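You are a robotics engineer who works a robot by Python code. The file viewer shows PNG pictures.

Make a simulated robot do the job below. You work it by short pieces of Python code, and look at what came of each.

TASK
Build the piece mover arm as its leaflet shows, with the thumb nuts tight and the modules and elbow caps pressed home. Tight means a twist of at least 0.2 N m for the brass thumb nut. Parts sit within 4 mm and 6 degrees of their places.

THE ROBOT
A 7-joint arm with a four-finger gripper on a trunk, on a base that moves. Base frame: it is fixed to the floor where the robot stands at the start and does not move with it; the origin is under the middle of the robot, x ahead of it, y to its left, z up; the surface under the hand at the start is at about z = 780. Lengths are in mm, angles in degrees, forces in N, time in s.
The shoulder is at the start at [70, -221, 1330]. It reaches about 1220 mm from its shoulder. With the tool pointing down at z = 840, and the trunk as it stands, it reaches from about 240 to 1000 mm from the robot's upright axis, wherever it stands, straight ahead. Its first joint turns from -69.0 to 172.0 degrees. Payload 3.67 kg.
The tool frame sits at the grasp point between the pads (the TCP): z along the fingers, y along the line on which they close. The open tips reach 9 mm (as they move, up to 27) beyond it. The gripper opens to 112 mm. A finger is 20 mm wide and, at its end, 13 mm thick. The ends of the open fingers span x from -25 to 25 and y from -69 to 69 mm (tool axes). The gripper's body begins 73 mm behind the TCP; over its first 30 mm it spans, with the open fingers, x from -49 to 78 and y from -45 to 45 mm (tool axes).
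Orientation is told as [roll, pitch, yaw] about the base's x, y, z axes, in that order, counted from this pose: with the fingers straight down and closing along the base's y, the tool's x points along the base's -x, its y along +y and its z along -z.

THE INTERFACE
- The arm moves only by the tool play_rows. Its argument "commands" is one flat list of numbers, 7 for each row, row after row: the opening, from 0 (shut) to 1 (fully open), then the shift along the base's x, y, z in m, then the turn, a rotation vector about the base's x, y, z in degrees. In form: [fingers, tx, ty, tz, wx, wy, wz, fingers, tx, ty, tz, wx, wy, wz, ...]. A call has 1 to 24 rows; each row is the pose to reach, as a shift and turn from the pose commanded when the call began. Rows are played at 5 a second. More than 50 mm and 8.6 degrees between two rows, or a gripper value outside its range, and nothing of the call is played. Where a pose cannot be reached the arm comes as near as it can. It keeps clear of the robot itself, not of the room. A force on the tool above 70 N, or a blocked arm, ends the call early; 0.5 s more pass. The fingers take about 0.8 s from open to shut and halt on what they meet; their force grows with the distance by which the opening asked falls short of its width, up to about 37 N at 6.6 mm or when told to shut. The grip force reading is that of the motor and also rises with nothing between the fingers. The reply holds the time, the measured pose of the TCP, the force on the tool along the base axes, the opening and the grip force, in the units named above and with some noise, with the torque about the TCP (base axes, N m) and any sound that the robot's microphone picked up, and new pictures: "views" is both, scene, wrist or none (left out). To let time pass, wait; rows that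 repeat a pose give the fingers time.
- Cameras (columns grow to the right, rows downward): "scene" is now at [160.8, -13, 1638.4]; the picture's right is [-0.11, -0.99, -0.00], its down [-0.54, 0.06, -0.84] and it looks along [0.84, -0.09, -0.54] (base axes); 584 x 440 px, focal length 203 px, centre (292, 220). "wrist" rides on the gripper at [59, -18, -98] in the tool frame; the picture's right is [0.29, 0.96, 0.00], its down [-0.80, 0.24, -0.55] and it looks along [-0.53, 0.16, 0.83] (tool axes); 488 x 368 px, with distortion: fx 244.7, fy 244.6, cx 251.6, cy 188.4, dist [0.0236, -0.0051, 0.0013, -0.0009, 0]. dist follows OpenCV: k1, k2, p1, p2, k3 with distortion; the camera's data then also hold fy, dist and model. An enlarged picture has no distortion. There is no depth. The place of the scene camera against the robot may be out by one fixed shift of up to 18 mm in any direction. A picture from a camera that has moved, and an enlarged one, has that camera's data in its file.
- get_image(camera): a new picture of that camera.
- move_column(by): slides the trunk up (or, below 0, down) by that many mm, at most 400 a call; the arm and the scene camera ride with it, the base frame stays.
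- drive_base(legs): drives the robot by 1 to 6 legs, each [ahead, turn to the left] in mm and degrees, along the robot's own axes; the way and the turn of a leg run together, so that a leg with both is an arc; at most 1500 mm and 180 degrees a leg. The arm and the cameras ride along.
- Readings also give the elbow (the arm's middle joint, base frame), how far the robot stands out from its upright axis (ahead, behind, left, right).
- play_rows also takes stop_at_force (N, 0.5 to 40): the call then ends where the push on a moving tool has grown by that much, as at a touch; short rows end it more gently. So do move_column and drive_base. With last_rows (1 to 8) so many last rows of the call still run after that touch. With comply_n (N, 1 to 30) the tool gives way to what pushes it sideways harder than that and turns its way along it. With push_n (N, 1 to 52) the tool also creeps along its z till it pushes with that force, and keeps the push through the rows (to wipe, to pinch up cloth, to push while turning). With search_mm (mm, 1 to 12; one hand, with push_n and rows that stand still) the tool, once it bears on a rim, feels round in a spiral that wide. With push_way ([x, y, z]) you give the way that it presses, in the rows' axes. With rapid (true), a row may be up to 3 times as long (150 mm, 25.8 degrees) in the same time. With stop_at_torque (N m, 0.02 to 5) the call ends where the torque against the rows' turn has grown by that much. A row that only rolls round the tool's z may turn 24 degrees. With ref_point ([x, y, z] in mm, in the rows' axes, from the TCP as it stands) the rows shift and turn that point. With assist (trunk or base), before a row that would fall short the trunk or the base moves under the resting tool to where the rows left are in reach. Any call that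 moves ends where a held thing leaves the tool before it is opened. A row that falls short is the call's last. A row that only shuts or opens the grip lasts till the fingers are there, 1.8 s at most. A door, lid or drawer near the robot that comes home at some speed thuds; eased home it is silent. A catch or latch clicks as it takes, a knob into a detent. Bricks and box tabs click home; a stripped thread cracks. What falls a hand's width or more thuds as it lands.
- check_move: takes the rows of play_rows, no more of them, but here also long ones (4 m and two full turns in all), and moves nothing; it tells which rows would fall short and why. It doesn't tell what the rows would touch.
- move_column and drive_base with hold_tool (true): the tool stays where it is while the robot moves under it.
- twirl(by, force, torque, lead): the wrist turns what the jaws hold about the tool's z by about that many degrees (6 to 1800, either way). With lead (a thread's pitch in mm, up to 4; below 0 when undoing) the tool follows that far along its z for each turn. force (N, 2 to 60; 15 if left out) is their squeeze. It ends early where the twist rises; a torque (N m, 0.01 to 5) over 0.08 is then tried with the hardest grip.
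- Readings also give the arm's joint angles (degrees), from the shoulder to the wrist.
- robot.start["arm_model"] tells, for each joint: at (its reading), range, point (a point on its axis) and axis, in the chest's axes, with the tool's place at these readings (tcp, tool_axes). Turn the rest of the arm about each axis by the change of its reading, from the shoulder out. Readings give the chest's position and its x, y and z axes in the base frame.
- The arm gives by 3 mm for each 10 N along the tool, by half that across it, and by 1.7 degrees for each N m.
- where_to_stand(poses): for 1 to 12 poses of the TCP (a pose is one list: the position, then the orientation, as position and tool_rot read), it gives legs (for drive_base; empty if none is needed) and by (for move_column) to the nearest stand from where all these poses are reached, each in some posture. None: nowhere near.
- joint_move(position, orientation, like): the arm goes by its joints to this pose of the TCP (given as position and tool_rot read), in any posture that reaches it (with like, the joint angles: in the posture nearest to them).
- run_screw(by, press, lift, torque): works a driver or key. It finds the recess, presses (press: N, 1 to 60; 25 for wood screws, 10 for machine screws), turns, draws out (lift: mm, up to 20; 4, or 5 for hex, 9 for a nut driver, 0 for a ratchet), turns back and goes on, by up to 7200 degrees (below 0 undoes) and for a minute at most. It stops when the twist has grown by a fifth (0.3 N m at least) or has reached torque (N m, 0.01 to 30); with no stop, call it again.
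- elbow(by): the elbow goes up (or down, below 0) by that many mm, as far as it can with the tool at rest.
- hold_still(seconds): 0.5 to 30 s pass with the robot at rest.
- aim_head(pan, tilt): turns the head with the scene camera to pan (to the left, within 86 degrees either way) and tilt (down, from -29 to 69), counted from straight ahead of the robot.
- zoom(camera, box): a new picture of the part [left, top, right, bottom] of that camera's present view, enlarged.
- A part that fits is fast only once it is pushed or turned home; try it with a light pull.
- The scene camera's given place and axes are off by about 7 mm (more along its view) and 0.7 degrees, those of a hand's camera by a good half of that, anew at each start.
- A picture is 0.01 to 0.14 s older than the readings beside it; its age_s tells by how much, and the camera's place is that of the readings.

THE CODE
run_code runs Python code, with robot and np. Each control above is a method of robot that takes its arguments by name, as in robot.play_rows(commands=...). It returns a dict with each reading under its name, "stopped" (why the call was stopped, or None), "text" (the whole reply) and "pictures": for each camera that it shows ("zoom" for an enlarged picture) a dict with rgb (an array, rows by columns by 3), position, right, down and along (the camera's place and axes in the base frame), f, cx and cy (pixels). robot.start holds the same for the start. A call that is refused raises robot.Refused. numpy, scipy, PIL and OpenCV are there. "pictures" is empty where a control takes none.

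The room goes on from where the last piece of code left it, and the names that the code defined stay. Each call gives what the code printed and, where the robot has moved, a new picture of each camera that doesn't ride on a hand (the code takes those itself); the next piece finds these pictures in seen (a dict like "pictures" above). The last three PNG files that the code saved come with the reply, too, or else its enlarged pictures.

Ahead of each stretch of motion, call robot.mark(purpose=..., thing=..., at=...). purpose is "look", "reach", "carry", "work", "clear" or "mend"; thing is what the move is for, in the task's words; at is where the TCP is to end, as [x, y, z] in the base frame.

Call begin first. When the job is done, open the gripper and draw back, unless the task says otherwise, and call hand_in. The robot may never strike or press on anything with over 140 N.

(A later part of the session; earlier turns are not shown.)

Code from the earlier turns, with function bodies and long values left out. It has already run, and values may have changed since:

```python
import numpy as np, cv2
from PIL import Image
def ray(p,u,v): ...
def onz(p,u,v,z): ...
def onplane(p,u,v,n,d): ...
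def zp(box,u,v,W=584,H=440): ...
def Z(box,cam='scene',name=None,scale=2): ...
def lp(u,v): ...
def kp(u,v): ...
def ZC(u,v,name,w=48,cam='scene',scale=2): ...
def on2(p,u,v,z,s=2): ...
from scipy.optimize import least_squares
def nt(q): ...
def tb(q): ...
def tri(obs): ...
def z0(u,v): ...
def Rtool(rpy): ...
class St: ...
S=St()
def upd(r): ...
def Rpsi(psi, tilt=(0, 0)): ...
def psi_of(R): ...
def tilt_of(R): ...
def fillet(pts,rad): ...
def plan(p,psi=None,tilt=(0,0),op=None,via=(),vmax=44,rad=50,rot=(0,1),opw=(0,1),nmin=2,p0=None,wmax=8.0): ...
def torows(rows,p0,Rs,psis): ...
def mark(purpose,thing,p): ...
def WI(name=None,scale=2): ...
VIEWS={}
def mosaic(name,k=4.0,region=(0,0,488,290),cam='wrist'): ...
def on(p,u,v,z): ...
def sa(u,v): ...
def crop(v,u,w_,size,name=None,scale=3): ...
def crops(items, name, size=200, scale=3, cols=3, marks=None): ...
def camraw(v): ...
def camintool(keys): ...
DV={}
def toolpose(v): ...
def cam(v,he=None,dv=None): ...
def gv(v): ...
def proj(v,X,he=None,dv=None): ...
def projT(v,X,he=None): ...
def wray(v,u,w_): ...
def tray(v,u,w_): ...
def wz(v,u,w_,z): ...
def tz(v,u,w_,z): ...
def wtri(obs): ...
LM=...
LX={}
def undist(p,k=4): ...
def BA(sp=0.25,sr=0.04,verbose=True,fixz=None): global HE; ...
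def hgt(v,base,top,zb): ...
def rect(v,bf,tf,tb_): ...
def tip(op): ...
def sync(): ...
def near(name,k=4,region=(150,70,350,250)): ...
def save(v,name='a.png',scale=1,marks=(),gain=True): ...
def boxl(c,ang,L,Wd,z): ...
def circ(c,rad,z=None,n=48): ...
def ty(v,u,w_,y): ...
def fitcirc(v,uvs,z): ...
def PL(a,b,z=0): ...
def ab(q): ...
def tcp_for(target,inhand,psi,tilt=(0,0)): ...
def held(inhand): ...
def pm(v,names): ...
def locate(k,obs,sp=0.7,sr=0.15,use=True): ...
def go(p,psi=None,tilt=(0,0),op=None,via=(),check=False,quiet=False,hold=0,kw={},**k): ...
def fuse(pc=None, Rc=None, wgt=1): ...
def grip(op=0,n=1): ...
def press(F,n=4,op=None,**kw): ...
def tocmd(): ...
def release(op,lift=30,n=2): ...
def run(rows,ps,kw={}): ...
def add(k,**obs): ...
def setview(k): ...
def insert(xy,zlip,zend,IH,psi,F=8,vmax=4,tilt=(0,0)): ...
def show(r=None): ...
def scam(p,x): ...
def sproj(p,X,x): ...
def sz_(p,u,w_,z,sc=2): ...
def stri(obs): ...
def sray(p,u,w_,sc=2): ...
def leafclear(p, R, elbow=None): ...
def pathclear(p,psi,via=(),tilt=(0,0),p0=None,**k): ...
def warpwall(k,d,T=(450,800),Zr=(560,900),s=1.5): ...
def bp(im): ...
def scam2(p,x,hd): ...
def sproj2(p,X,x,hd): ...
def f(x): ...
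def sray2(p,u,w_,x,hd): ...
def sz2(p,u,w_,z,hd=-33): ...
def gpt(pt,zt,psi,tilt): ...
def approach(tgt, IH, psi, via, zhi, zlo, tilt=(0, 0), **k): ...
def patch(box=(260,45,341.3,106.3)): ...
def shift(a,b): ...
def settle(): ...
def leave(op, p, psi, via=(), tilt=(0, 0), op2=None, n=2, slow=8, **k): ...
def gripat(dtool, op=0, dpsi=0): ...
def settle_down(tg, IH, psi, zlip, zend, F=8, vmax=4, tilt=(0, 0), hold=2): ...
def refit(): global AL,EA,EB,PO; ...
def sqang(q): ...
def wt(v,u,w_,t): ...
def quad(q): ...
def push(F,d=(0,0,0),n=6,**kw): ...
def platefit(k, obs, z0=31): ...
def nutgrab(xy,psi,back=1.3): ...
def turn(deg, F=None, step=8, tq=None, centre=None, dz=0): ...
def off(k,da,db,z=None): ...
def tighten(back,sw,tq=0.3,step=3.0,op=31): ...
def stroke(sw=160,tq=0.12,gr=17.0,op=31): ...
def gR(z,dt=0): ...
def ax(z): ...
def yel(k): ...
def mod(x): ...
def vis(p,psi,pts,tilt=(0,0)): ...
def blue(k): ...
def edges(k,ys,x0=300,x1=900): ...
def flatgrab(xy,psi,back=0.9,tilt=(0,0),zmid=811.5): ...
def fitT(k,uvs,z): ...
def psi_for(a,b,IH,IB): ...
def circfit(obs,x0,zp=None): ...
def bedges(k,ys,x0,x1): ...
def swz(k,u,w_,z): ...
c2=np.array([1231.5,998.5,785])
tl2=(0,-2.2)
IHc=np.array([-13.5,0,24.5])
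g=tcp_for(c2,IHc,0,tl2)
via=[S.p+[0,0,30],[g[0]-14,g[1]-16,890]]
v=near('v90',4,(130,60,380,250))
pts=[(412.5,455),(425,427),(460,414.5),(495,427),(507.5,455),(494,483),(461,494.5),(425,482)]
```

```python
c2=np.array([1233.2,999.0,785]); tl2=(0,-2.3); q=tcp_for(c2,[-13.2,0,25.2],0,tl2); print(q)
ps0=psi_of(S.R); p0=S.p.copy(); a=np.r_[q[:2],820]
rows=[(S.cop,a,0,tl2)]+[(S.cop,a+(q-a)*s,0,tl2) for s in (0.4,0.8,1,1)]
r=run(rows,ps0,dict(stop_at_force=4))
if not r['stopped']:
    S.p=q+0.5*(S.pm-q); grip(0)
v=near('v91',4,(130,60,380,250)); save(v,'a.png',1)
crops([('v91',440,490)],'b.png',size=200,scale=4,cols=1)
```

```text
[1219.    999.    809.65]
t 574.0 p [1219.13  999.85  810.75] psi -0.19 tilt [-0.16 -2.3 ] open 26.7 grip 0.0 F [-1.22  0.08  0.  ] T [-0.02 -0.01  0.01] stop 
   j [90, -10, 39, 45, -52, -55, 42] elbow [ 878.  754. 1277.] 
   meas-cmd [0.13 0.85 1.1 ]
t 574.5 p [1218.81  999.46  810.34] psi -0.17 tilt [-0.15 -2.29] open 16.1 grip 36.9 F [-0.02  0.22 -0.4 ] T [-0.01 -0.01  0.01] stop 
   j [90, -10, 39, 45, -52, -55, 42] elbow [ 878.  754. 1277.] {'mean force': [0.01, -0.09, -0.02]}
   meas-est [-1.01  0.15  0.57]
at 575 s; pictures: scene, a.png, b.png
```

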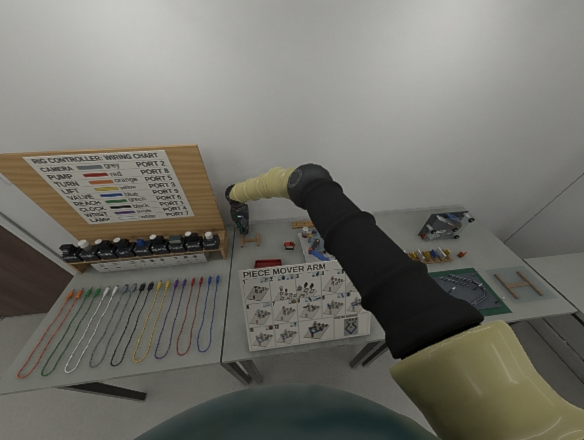

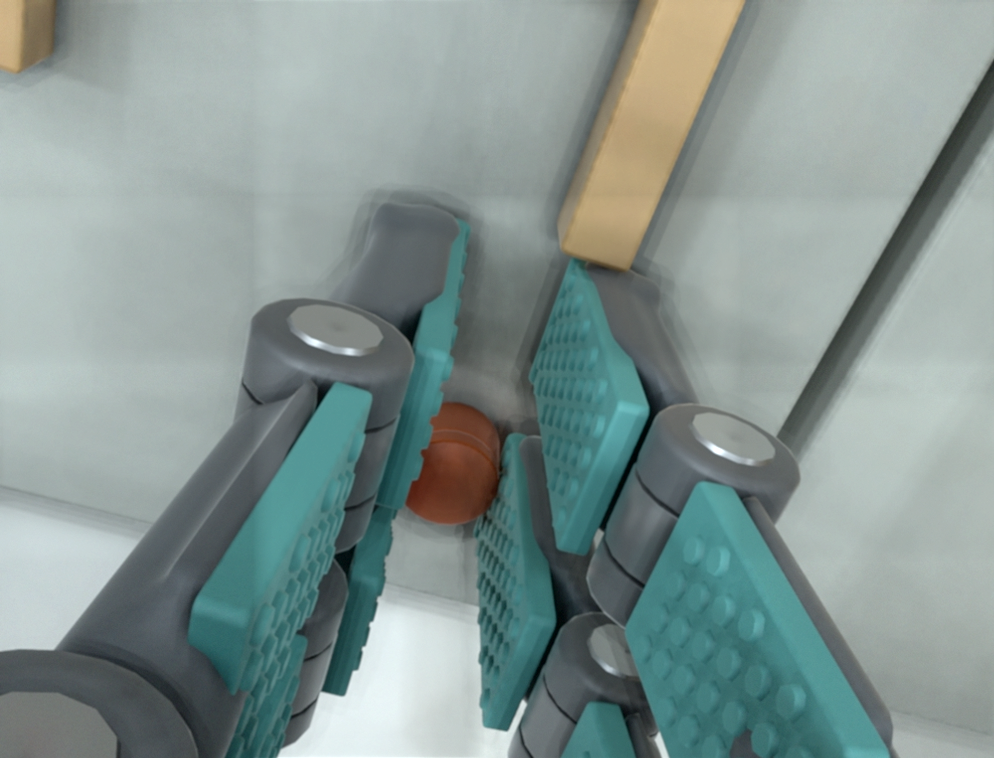

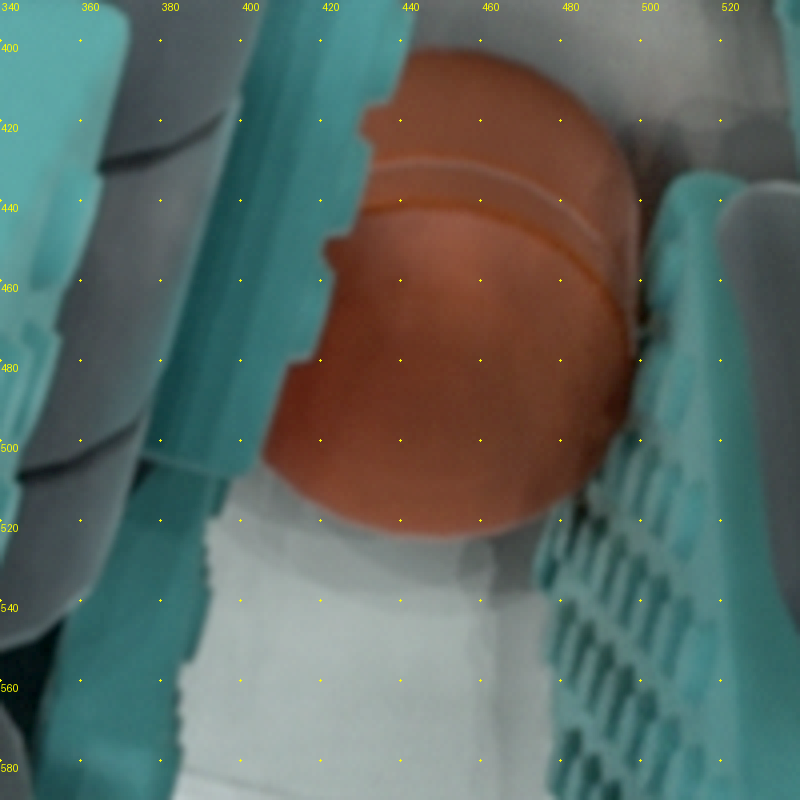

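```python
top=[(431,443),(447,440.7),(471,445.7),(489,458),(498.5,481),(493,503),(475,518.5),(450,524.3),(423,518),(405.5,505.5)]
bot=[(443,402.7),(453,402),(467,405),(483,413.5),(494,427),(499.5,442)]
p9,R9=toolpose(VIEWS['v91']); ct=fitcirc('v91',top,789.3); print(ct)
P=np.array([wz('v91',*u,778) for u in bot])[:,:2]; s=least_squares(lambda c:np.linalg.norm(P-c,axis=1)-8,[1233,999]); print(s.x)
print((np.r_[ct[0],789.3]-p9)@R9,(np.r_[s.x,778]-p9)@R9)
IH=(np.r_[(ct[0]+s.x)/2,778]-p9)@R9; print(IH)
psc=20.; tlc=tuple(-2.3*np.array([-np.sin(np.radians(psc)),np.cos(np.radians(psc))]))
tg=np.array([1009.9,536.9,863])
via=[S.p+[-4,0,40],[1170,900,900],[1015,570,916]]
pe=tcp_for([*tg[:2],879],IH,psc,tlc); print(pe,pathclear(pe,psc,via,tlc,rad=50))
mark('carry','second elbow cap',tcp_for([*tg[:2],855],IH,psc,tlc))
approach(tg,IH,psc,via,879,870.5,tilt=tlc,rad=50,rot=(0.15,0.85))
settle(); show()
v=near('v92',4,(130,0,488,260))
nn=['st1','st3','P','Rr','shL','pL2','kn2','shR','st2','pR','plFR','tube']
save(v,'a.png',1,pm('v92',nn))
```

```text
(array([1232.71, 1000.17]), np.float64(7.89865211472101), np.float64(0.15113876812497296))
[1232.55 1000.05]
[-13.57   0.11  21.88] [-12.97   0.03  33.17]
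[-13.05   0.09  33.17]
[996.43 531.9  911.62] 107.8
t 578.6 p [996.29 531.19 902.27] psi 20.10 tilt [ 1.07 -2.54] open 16.1 grip 36.6 F [ 0.45  0.03 -0.7 ] T [-0.03  0.01  0.  ] stop 
   j [120, 36, 21, 106, -74, -35, 25] elbow [ 740.  344. 1497.] 
   meas-cmd [-0.13 -0.71 -0.85]
t 579.1 p [996.37 531.44 902.61] psi 20.07 tilt [ 0.98 -2.43] open 16.1 grip 36.9 F [ 0.74 -0.26 -0.6 ] T [-0.01 -0.01  0.  ] stop 
   j [120, 36, 21, 106, -74, -35, 25] elbow [ 740.  344. 1497.] {'mean force': [0.05, -0.02, 0.43]}
at 579 s; pictures: scene, a.png
```

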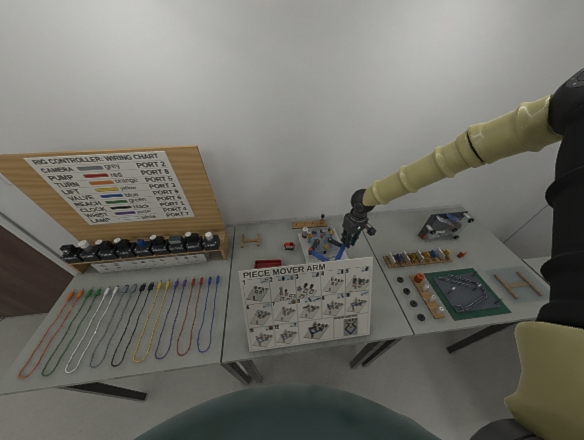

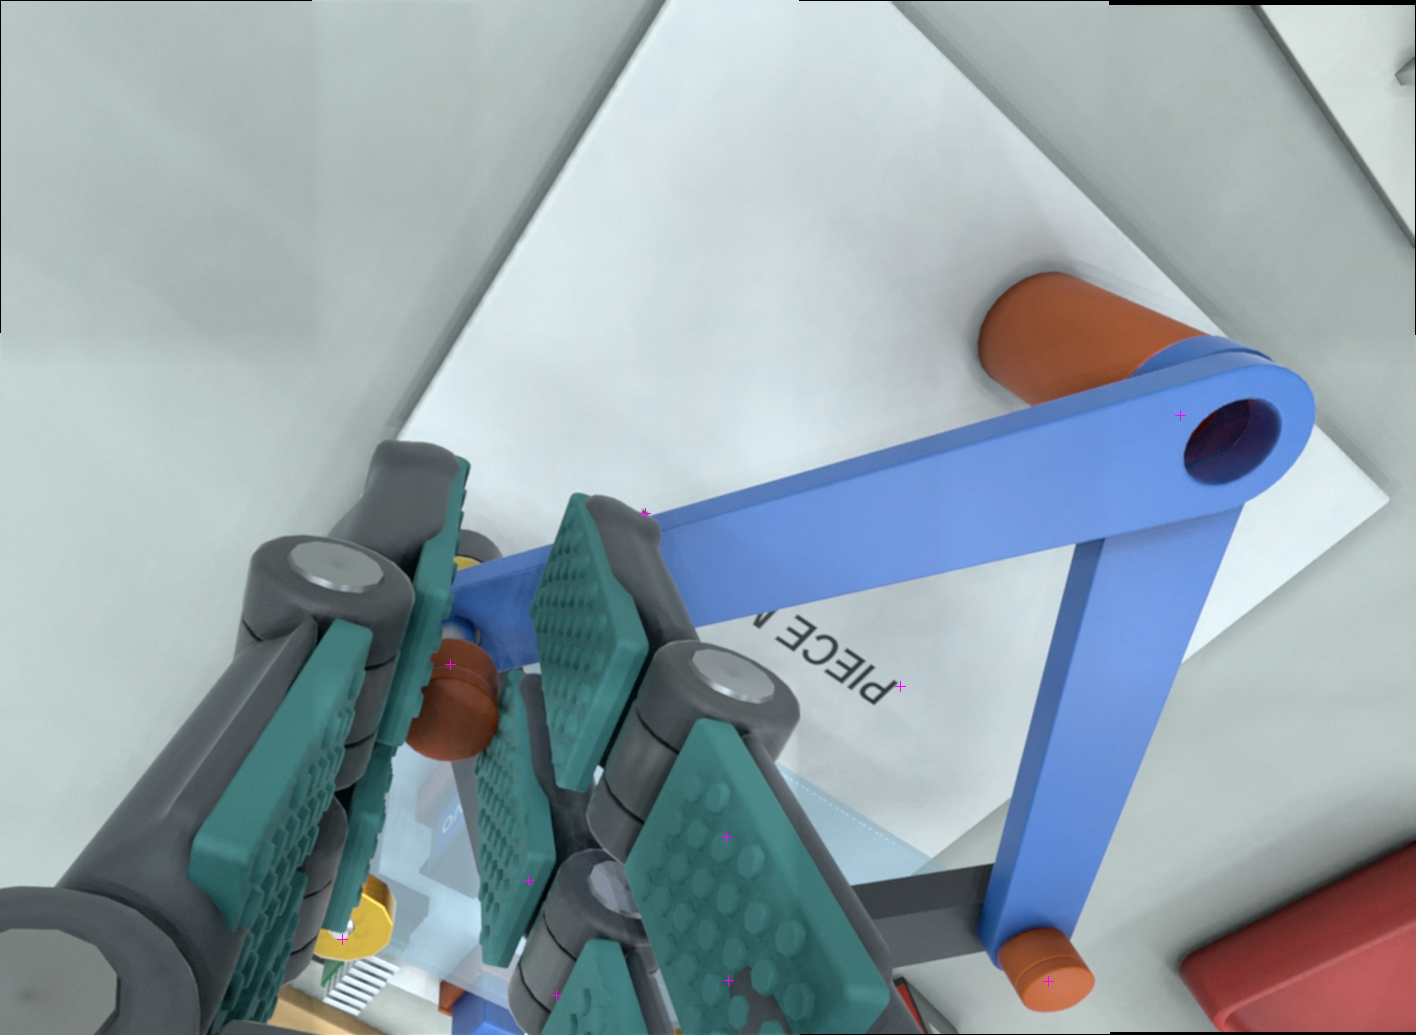

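```python
crops([('v92',455,660),('v92',345,925),('v92',885,685),('v92',1360,500),('v92',1235,440),('v92',1045,965)],'a.png',size=140,scale=4,cols=3)
```

```text
at 579 s; pictures: a.png
```

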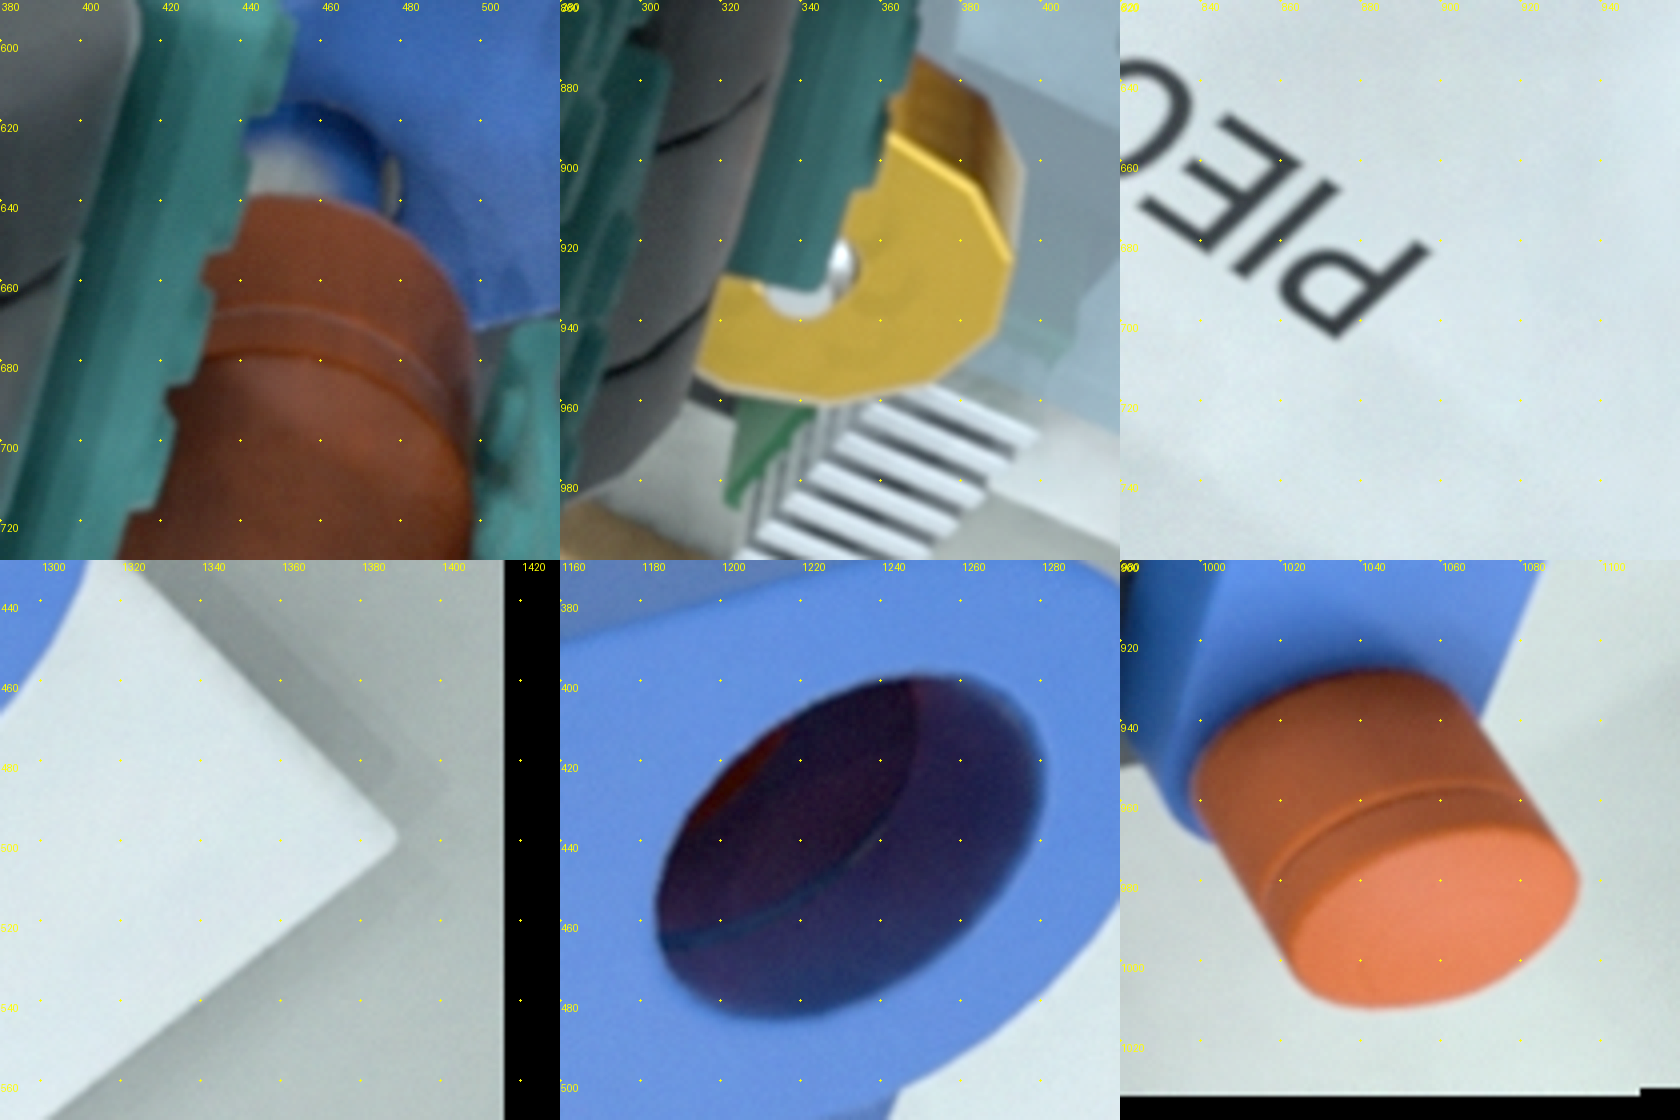

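```python
add('v75',plFL=(1022.5,492)); add('v76',plFL=(1051,521))
add('v92',P=(897.7,683),st2=(340,932.5),plFL=(1391,499.5))
BA(0.8,0.12,verbose=False); refit(); setview('v92'); print(DV['v92'],S.p,held(IH),LX['plFL'])
h2=[(1184,455),(1193,430),(1215,410),(1250,398.5),(1273,406),(1281,426),(1272,450),(1250,473),(1215,485),(1193,478)]
for z in (854,855,856,857): print(z,fitcirc('v92',h2,z))
for z in (854,855,856,857):
    P=np.array([wz('v92',*u,z) for u in [(453,615),(463,616.5),(473,622.5),(479,631),(481,641)]])[:,:2]; s=least_squares(lambda c:np.linalg.norm(P-c,axis=1)-4.5,[1010,537])
    P=np.array([wz('v92',*u,z) for u in [(453,617),(462,618.5),(470,623.5),(474,631),(475.5,641)]])[:,:2]; s2=least_squares(lambda c:np.linalg.norm(P-c,axis=1)-4,[1010,537]); print(z,s.x.round(2),s2.x.round(2),np.linalg.norm(s2.x-LX['shR'][:2]).round(2))
capL=[(1022.5,995),(1033,979),(1055,969),(1075,966.5),(1090,972),(1095,981),(1088,995),(1068,1008),(1045,1012),(1027,1006)]
for z in (857,858,859,860): print(z,fitcirc('v92',capL,z))
```

```text
HE [  6.23   0.36 -10.16   0.13  -0.04   0.03] sd [0.27 0.19 0.46 0.06 0.06 0.06] fing [24.43  5.38  0.08] {'v2': (56.2, 26.1), 'v1': (79.6, 21.3), 'v0': (112.1, 9.0)} rms 0.53
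v48 [-0.12  0.5   0.32  0.12  0.08  0.01] {'P': [0.9, 7.0], 'kn2': [-3.2, 1.3]}
[1064.76  620.57] 3.440177309567287 0.22 {'st1': array([34.2 , 54.98]), 'st2': array([ 33.81, -54.94]), 'st3': array([-43.99,   0.23])} 787.1069642232936 800.552573094376
[ 0.16  0.69  1.02  0.02 -0.04  0.06] [996.36 531.67 902.68] [1010.04  536.88  870.18] [881.54 710.69 785.21]
854 (array([908.93, 613.54]), np.float64(6.872362117550543), np.float64(0.1959591401593599))
855 (array([909.11, 612.74]), np.float64(6.827565108724214), np.float64(0.1946817944633903))
856 (array([909.28, 611.94]), np.float64(6.782768100048594), np.float64(0.19340444853115546))
857 (array([909.46, 611.14]), np.float64(6.737971091319357), np.float64(0.19212710271360312))
854 [1010.62  537.48] [1010.7   537.06] 70.29
855 [1010.17  537.17] [1010.25  536.75] 70.82
856 [1009.72  536.86] [1009.79  536.44] 71.35
857 [1009.27  536.55] [1009.33  536.13] 71.88
857 (array([1000.19,  700.63]), np.float64(7.800537789521965), np.float64(0.21038329897926733))
858 (array([999.76, 699.24]), np.float64(7.748676367948396), np.float64(0.2089845778653281))
859 (array([999.34, 697.84]), np.float64(7.696814946365488), np.float64(0.2075858567390032))
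860 (array([998.91, 696.45]), np.float64(7.644953524818736), np.float64(0.20618713564644686))
at 579 s; pictures: none, as the robot has not moved
```

```python
tg=np.array([1010.0,536.6,863])
settle_down(tg,IH,psc,866.5,854,F=5,hold=0,vmax=2.5,tilt=tlc)
v=near('v93',4,(130,0,488,260)); save(v,'a.png',1)
```

```text
t 581.1 p [996.6  531.94 888.97] psi 20.17 tilt [ 0.79 -2.04] open 16.1 grip 36.9 F [-0.7   0.98  0.8 ] T [ 0.09 -0.05  0.05] stop stopped in row 6: the force on the tool changed by as much as was asked; th
   j [119, 36, 20, 105, -74, -35, 25] elbow [ 748.  349. 1488.] {'heard': 'snap'}
   meas-cmd [0.07 0.33 2.34]
   held at [1009.99  536.97  856.32]
at 581 s; pictures: scene, a.png
```

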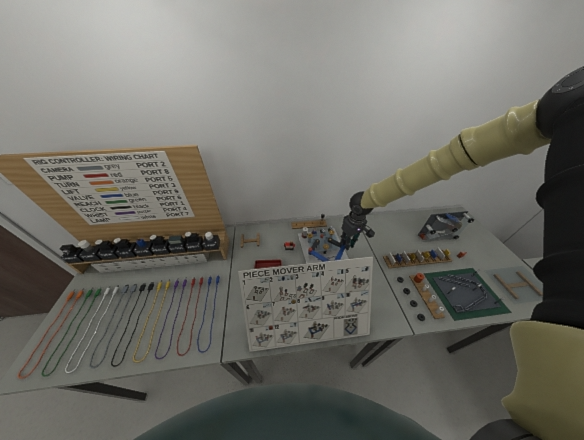

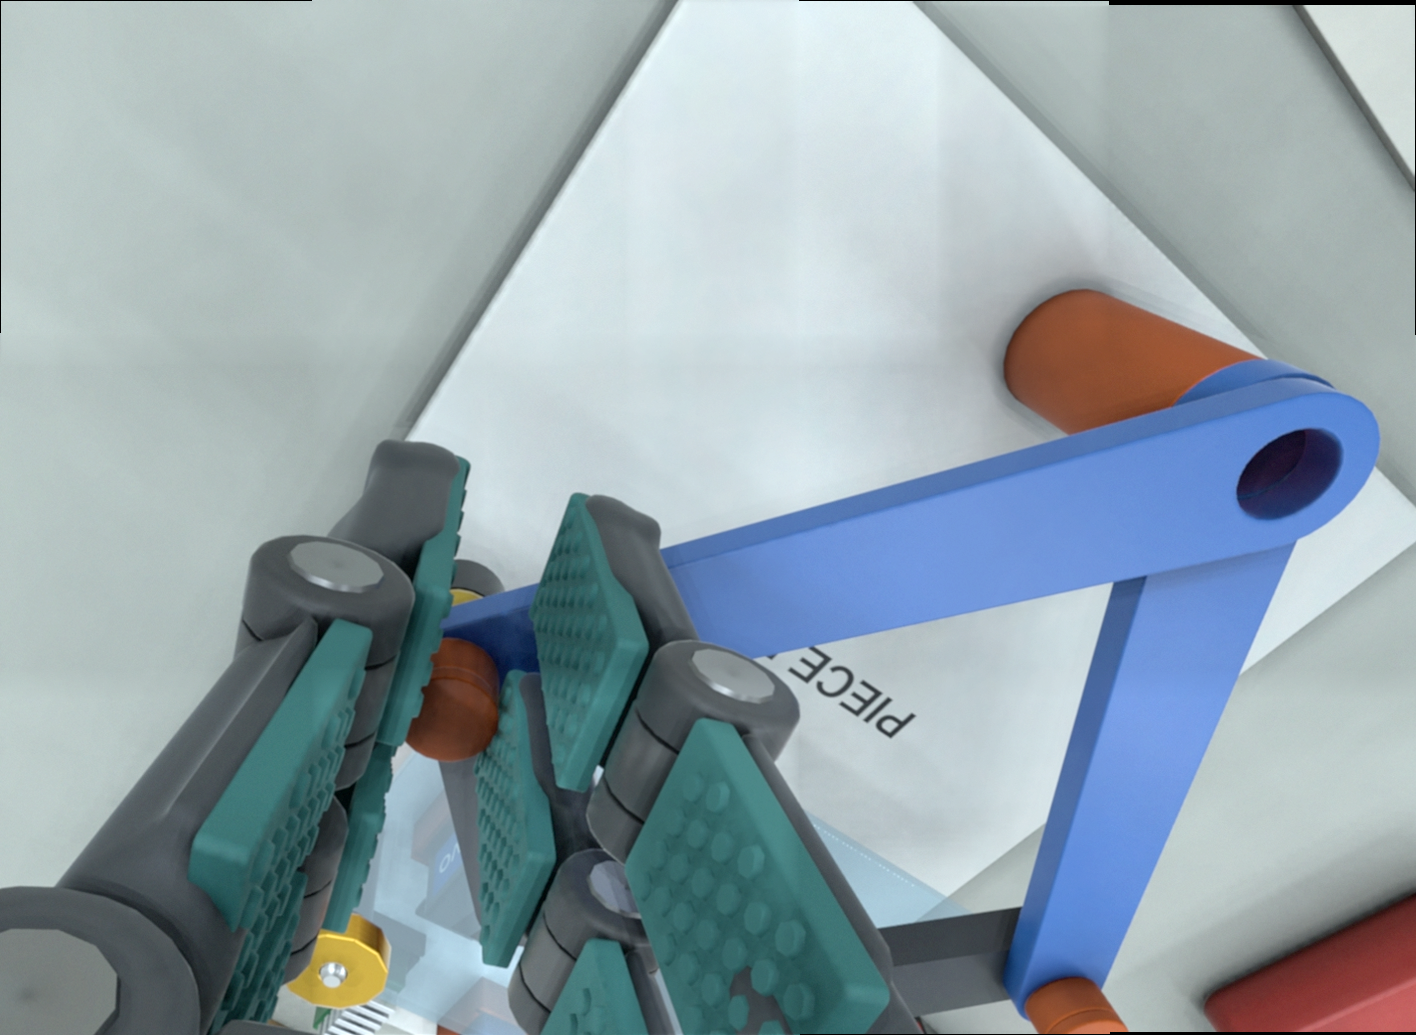

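```python
print(LM.get('pinT'))
tp=wz('v71',159,986,846); print(tp)
it=[]
for k,v in VIEWS.items():
    if v.get('cam')!='wrist': continue
    o,C=cam(k); x=(tp-[0,0,20]-o)@C
    if x[2]>0:
        u=proj(k,tp-[0,0,20])[0]
        if 0<u[0]<v['rgb'].shape[1] and 0<u[1]<v['rgb'].shape[0]: print(k,u.round(),o.round(),round(x[2])); it.append((k,*u))
it=it[-12:]
crops(it,'a.png',size=360,scale=1,cols=4,marks=[[proj(i[0],tp)[0]] for i in it])
v=mosaic('s93',6,(245,262,372,355),cam='scene'); save(v,'b.png',1.8)
```

```text
[('v18', 192, 427)]
[1234.08  587.17  846.  ]
v1 [ 683. 1040.] [ 963.  609. 1038.] 317
v0 [1271. 1107.] [ 670.  232. 1297.] 744
v5 [1305. 1018.] [1121.  708.  959.] 195
v18 [259. 439.] [1143.  617.  964.] 157
v19 [ 38. 407.] [1145.  612.  939.] 136
v20 [ 85. 334.] [1145.  611.  960.] 153
v27 [ 61. 760.] [1032.  656. 1001.] 239
v71 [233. 920.] [1007.  528.  970.] 216
at 581 s; pictures: a.png, b.png
```

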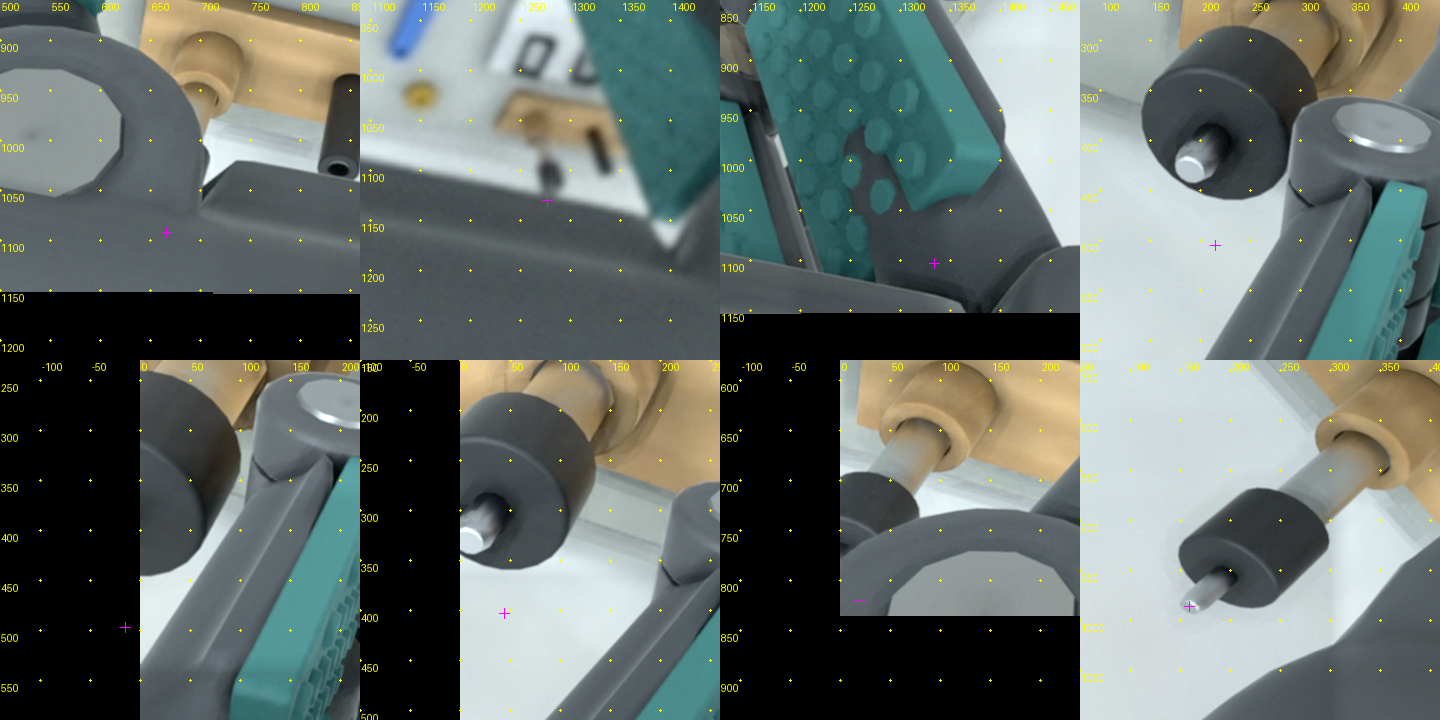

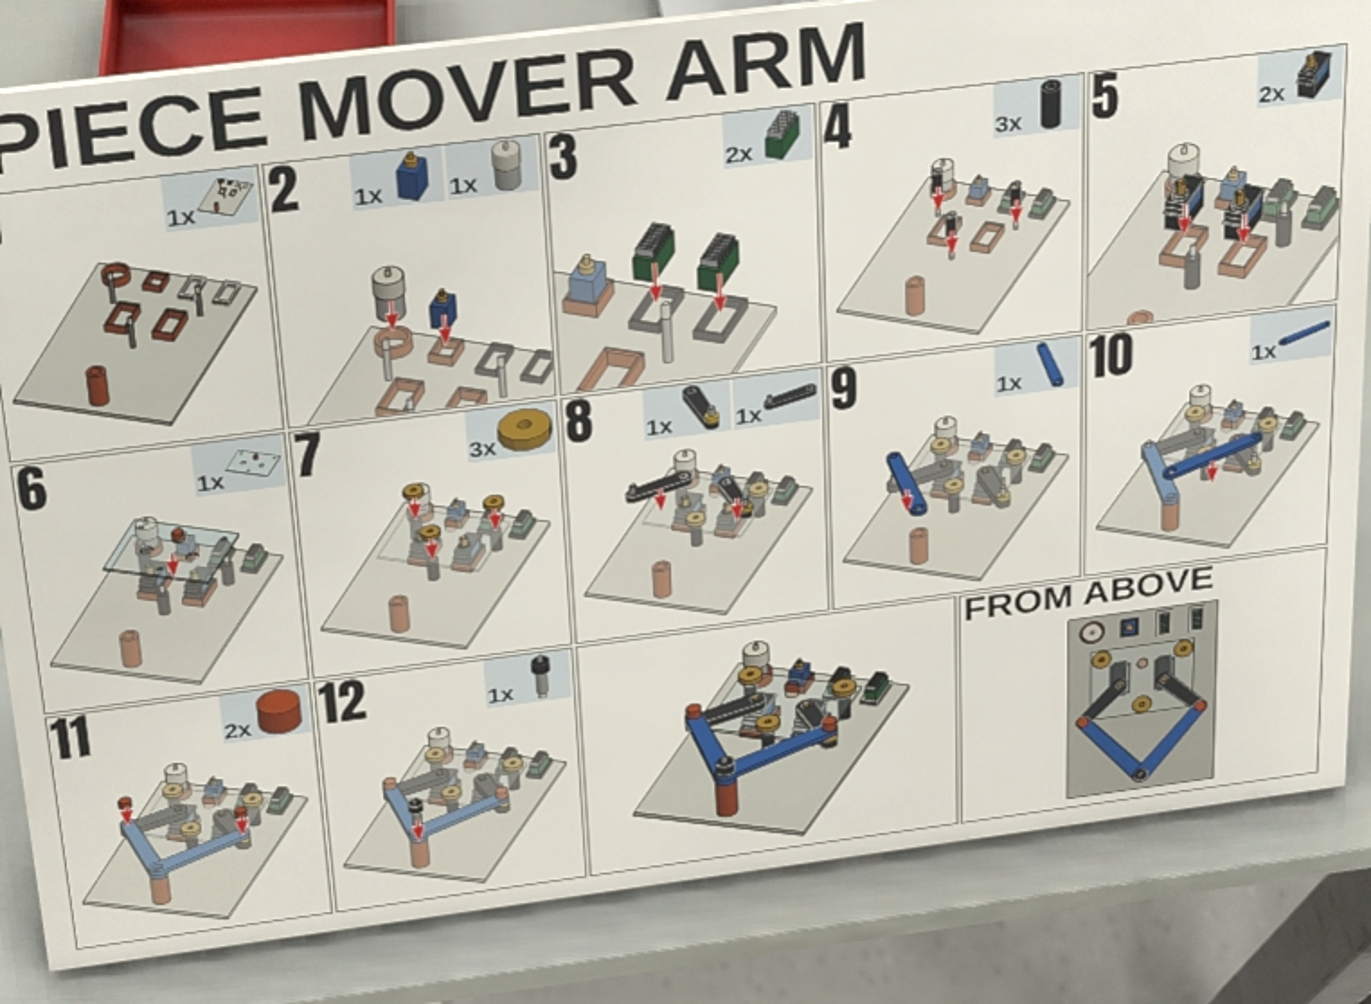

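```python
v=mosaic('s94',6,(290,205,350,262),cam='scene')
a=Image.fromarray(v['rgb']).resize((v['rgb'].shape[1]*2,v['rgb'].shape[0]*2),Image.LANCZOS); a.save('a.png')
crops([('v18',215,380),('v20',60,280),('v71',250,900),('v27',80,680),('v68',60,790),('s93',302,375)],'b.png',size=240,scale=2,cols=3)
print(wtri([('v18',192,427),('v20',14,328)]),wtri([('v18',192,427),('v71',159,986)]),wtri([('v20',14,328),('v71',159,986)]))
```

```text
(array([1229.63,  579.41,  835.93]), [0.52, 0.52]) (array([1217.87,  583.91,  853.97]), [1.15, 1.15]) (array([1218.07,  583.47,  854.34]), [0.55, 0.55])
at 581 s; pictures: a.png, b.png
```

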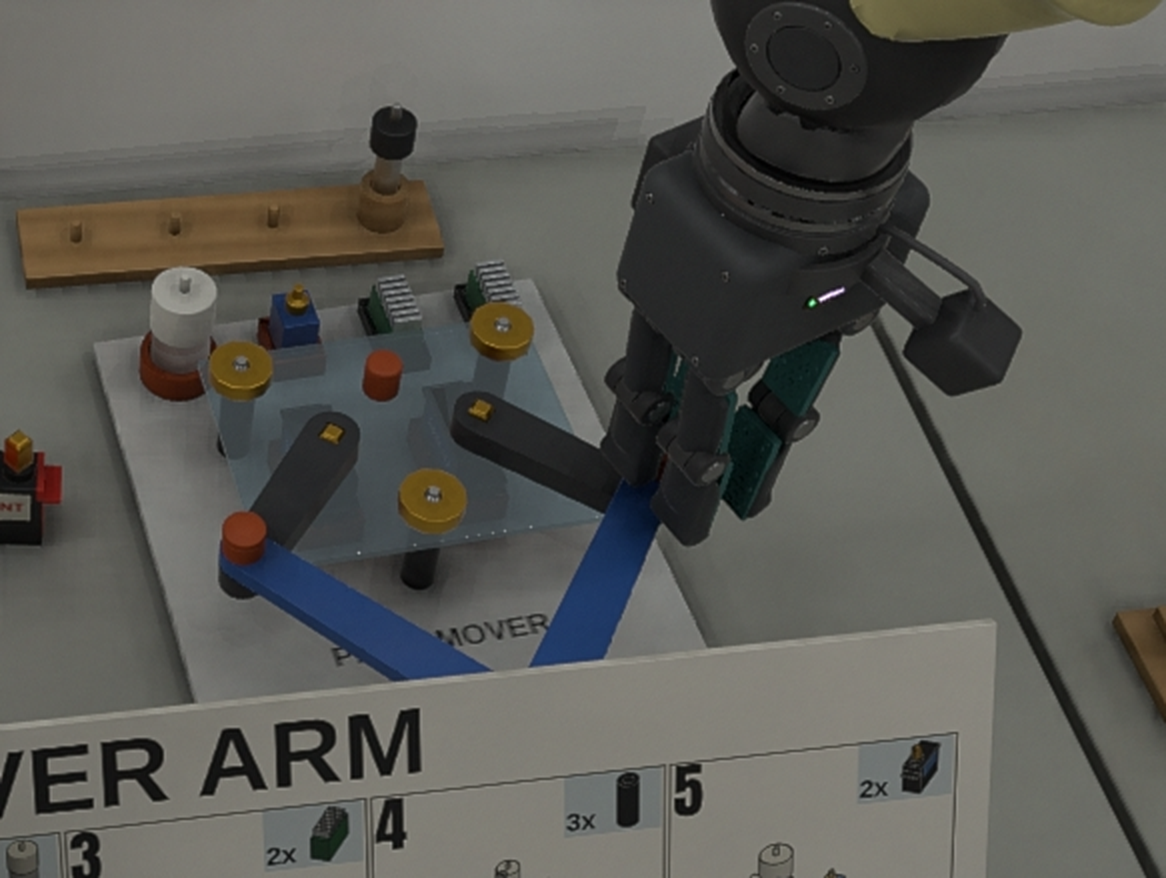

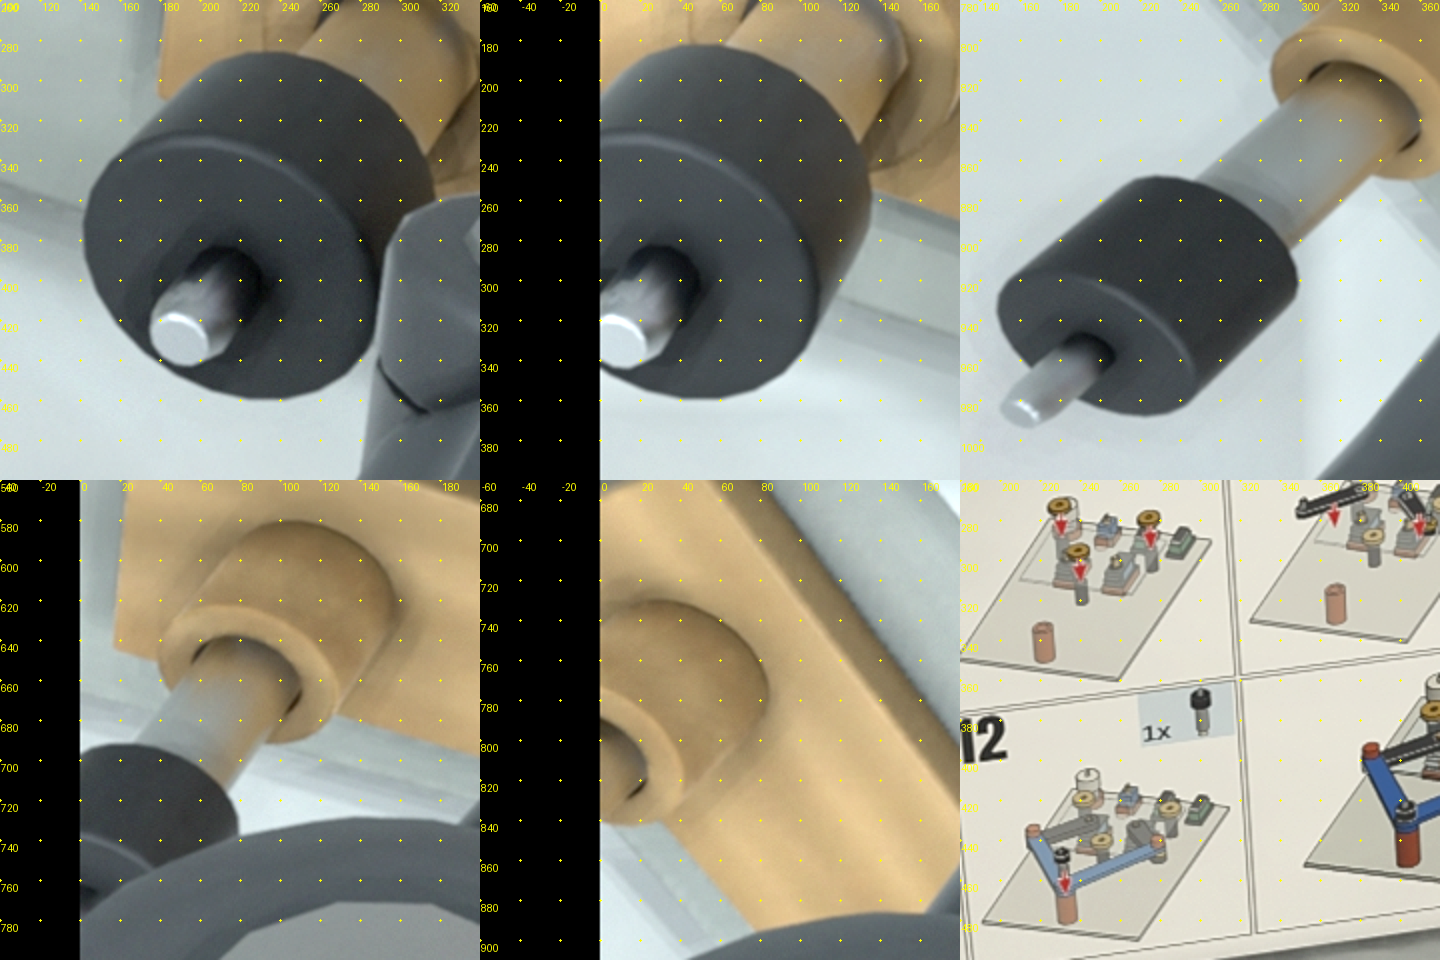

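```python
a71=[(288,812),(297,798),(318,793),(345,802),(368,823),(380,850),(372,865)]
a27=[(39,648),(50,629),(75,622),(102,629),(123,650),(129,670),(121,686)]
x=circfit([('v71',a71),('v27',a27)],[1222,583,802,10])
xb=circfit([('v71',[(372,749),(400,755),(420,775),(428,797),(423,811)]),('v27',[(80,589),(107,580),(135,588),(155,607),(161,627)]),('v68',[(5,733),(30,729),(58,737),(78,757),(84,777)])],[1222,583,786,10])
def axz(k,u,w_,xy):
    o,d=wray(k,u,w_); s=(np.array(xy)-o[:2])@d[:2]/(d[:2]@d[:2]); return (o+s*d).round(1)
for xy in (x[:2],xb[:2]):
    print(axz('v71',159,986,xy),axz('v71',198,955,xy),axz('v71',249,911,xy))
ht=[(149.5,934),(156,922),(178,917.5),(205,924),(232,944),(247,970),(243,982),(222,987.5),(195,982)]
for z in (838,840,842,844): print(z,fitcirc('v71',ht,z))
hb=[(222,869.5),(238,868.5),(262,876),(284,894),(298,918),(296,930)]
for z in (820,822,824,826): print(z,fitcirc('v71',hb,z))
```

```text
[1218.19  583.26  805.99   10.91] max res 0.49
[1219.51  583.    785.49   11.23] max res 0.82
[1218.2  583.1  854.7] [1218.1  583.5  845.9] [1218.1  583.8  832.6]
[1219.4  583.4  854. ] [1219.3  583.9  845.2] [1219.2  584.1  831.9]
838 (array([1230.96,  586.75]), np.float64(10.03803935078657), np.float64(0.24199868626485))
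840 (array([1227.57,  585.87]), np.float64(9.886274912607517), np.float64(0.23833992448358288))
842 (array([1224.18,  584.98]), np.float64(9.734510474530941), np.float64(0.23468116259755512))
844 (array([1220.79,  584.09]), np.float64(9.582746036245855), np.float64(0.23102240090473813))
820 (array([1234.97,  587.59]), np.float64(10.397854138687732), np.float64(0.295202075737798))
822 (array([1231.93,  586.8 ]), np.float64(10.259478510934633), np.float64(0.2912734986301313))
824 (array([1228.9 ,  586.01]), np.float64(10.12110288327472), np.float64(0.2873449214637631))
826 (array([1225.86,  585.22]), np.float64(9.982727255455313), np.float64(0.28341634435897944))
at 581 s; pictures: none, as the robot has not moved
```

```python
tp=np.array([1218.8,583.3]); mark('reach','tool pin',[*tp,862])
S.p=S.pm.copy()
via=[S.p+[0,0,28],[1195,578,912]]
go([*tp,890],90,via=via,check=True)
leave(32,[tp[0]-1,tp[1],880],90,via=via,rad=22,rot=(0.13,0.72),slow=8)
settle(); show()
v=near('v95',4,(130,40,380,230))
save(v,'a.png',1,[proj('v95',circ([*tp,845.3],9.7)),proj('v95',[*tp,854])[0]])
```

```text
11 every row is in reach
t 585.2 p [1217.06  583.92  879.71] psi 89.83 tilt [-0.09  0.01] open 31.6 grip 0.0 F [ 0.86 -1.23  0.2 ] T [0.02 0.02 0.02] stop 
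   j [98, 26, 44, 66, -62, -56, -64] elbow [ 837.  431. 1354.] 
   meas-cmd [-0.74  0.62 -0.29]
t 585.8 p [1217.25  583.68  879.9 ] psi 89.87 tilt [-0.07  0.  ] open 31.6 grip 0.0 F [ 0.27 -0.07  0.2 ] T [-0.05  0.01  0.  ] stop 
   j [98, 26, 44, 66, -62, -56, -64] elbow [ 835.  437. 1356.] {'mean force': [0.16, 0.49, 0.1]}
at 586 s; pictures: scene, a.png
```

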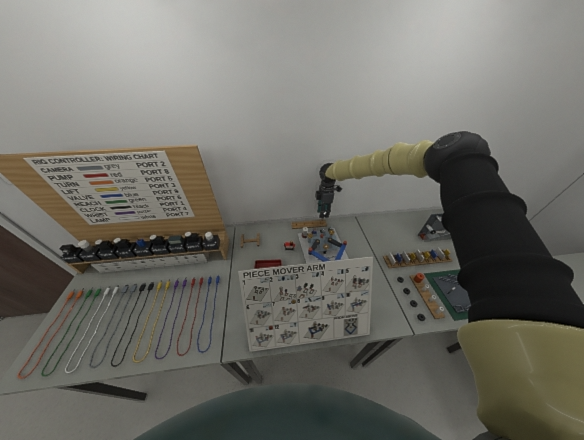

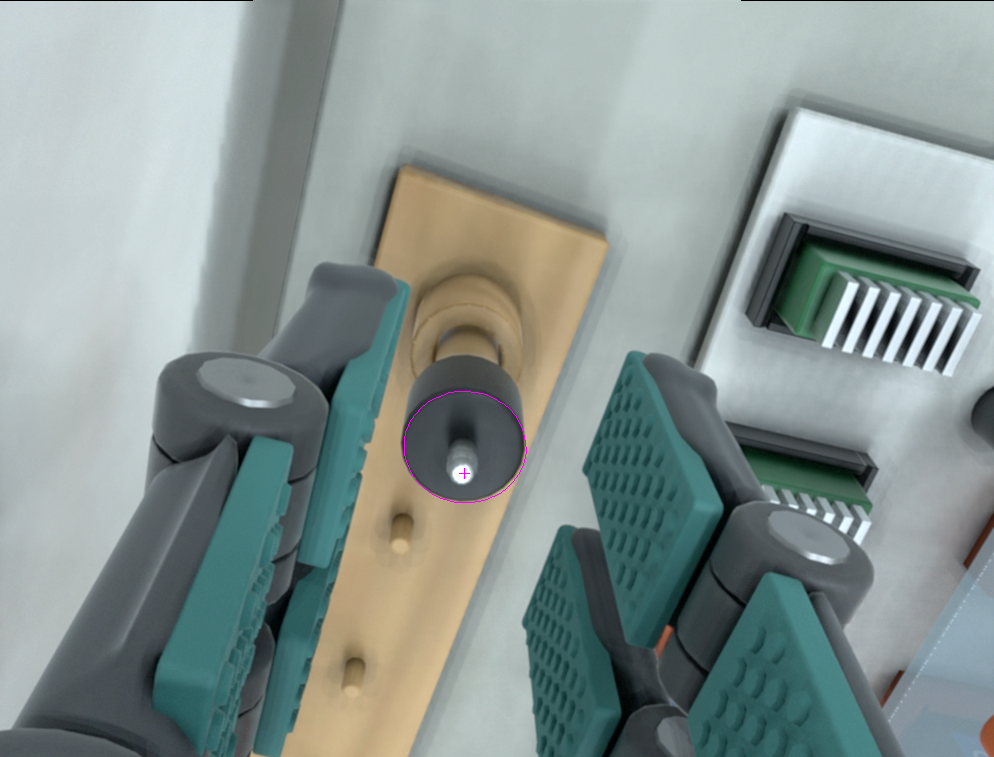

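```python
setview('v95'); c=wz('v95',462.5,473.5,854); print(c,S.p)
ps0=psi_of(S.R); q=np.r_[c[:2]-[0.2,0],862]; p0=S.p.copy()
rows=[(S.cop,p0+(q-p0)*s,90,(0,0)) for s in (0.45,0.8,1,1)]+[(0,q,90,(0,0))]
run(rows,ps0)
v=near('v96',4,(130,40,380,230)); save(v,'a.png',1)
crops([('v96',465,450)],'b.png',size=240,scale=4,cols=1)
```

```text
[1219.04  583.34  854.  ] [1217.48  583.53  879.71]
t 587.2 p [1218.76  582.68  862.28] psi 89.79 tilt [0.01 0.07] open 16.7 grip 36.9 F [-0.24 -0.38 -0.4 ] T [ 0.02  0.01 -0.01] stop 
   j [97, 26, 45, 65, -63, -56, -64] elbow [ 836.  437. 1343.] {'mean force': [-0.06, -0.05, -0.02]}
   meas-cmd [-0.08 -0.66  0.28]
at 587 s; pictures: scene, a.png, b.png
```

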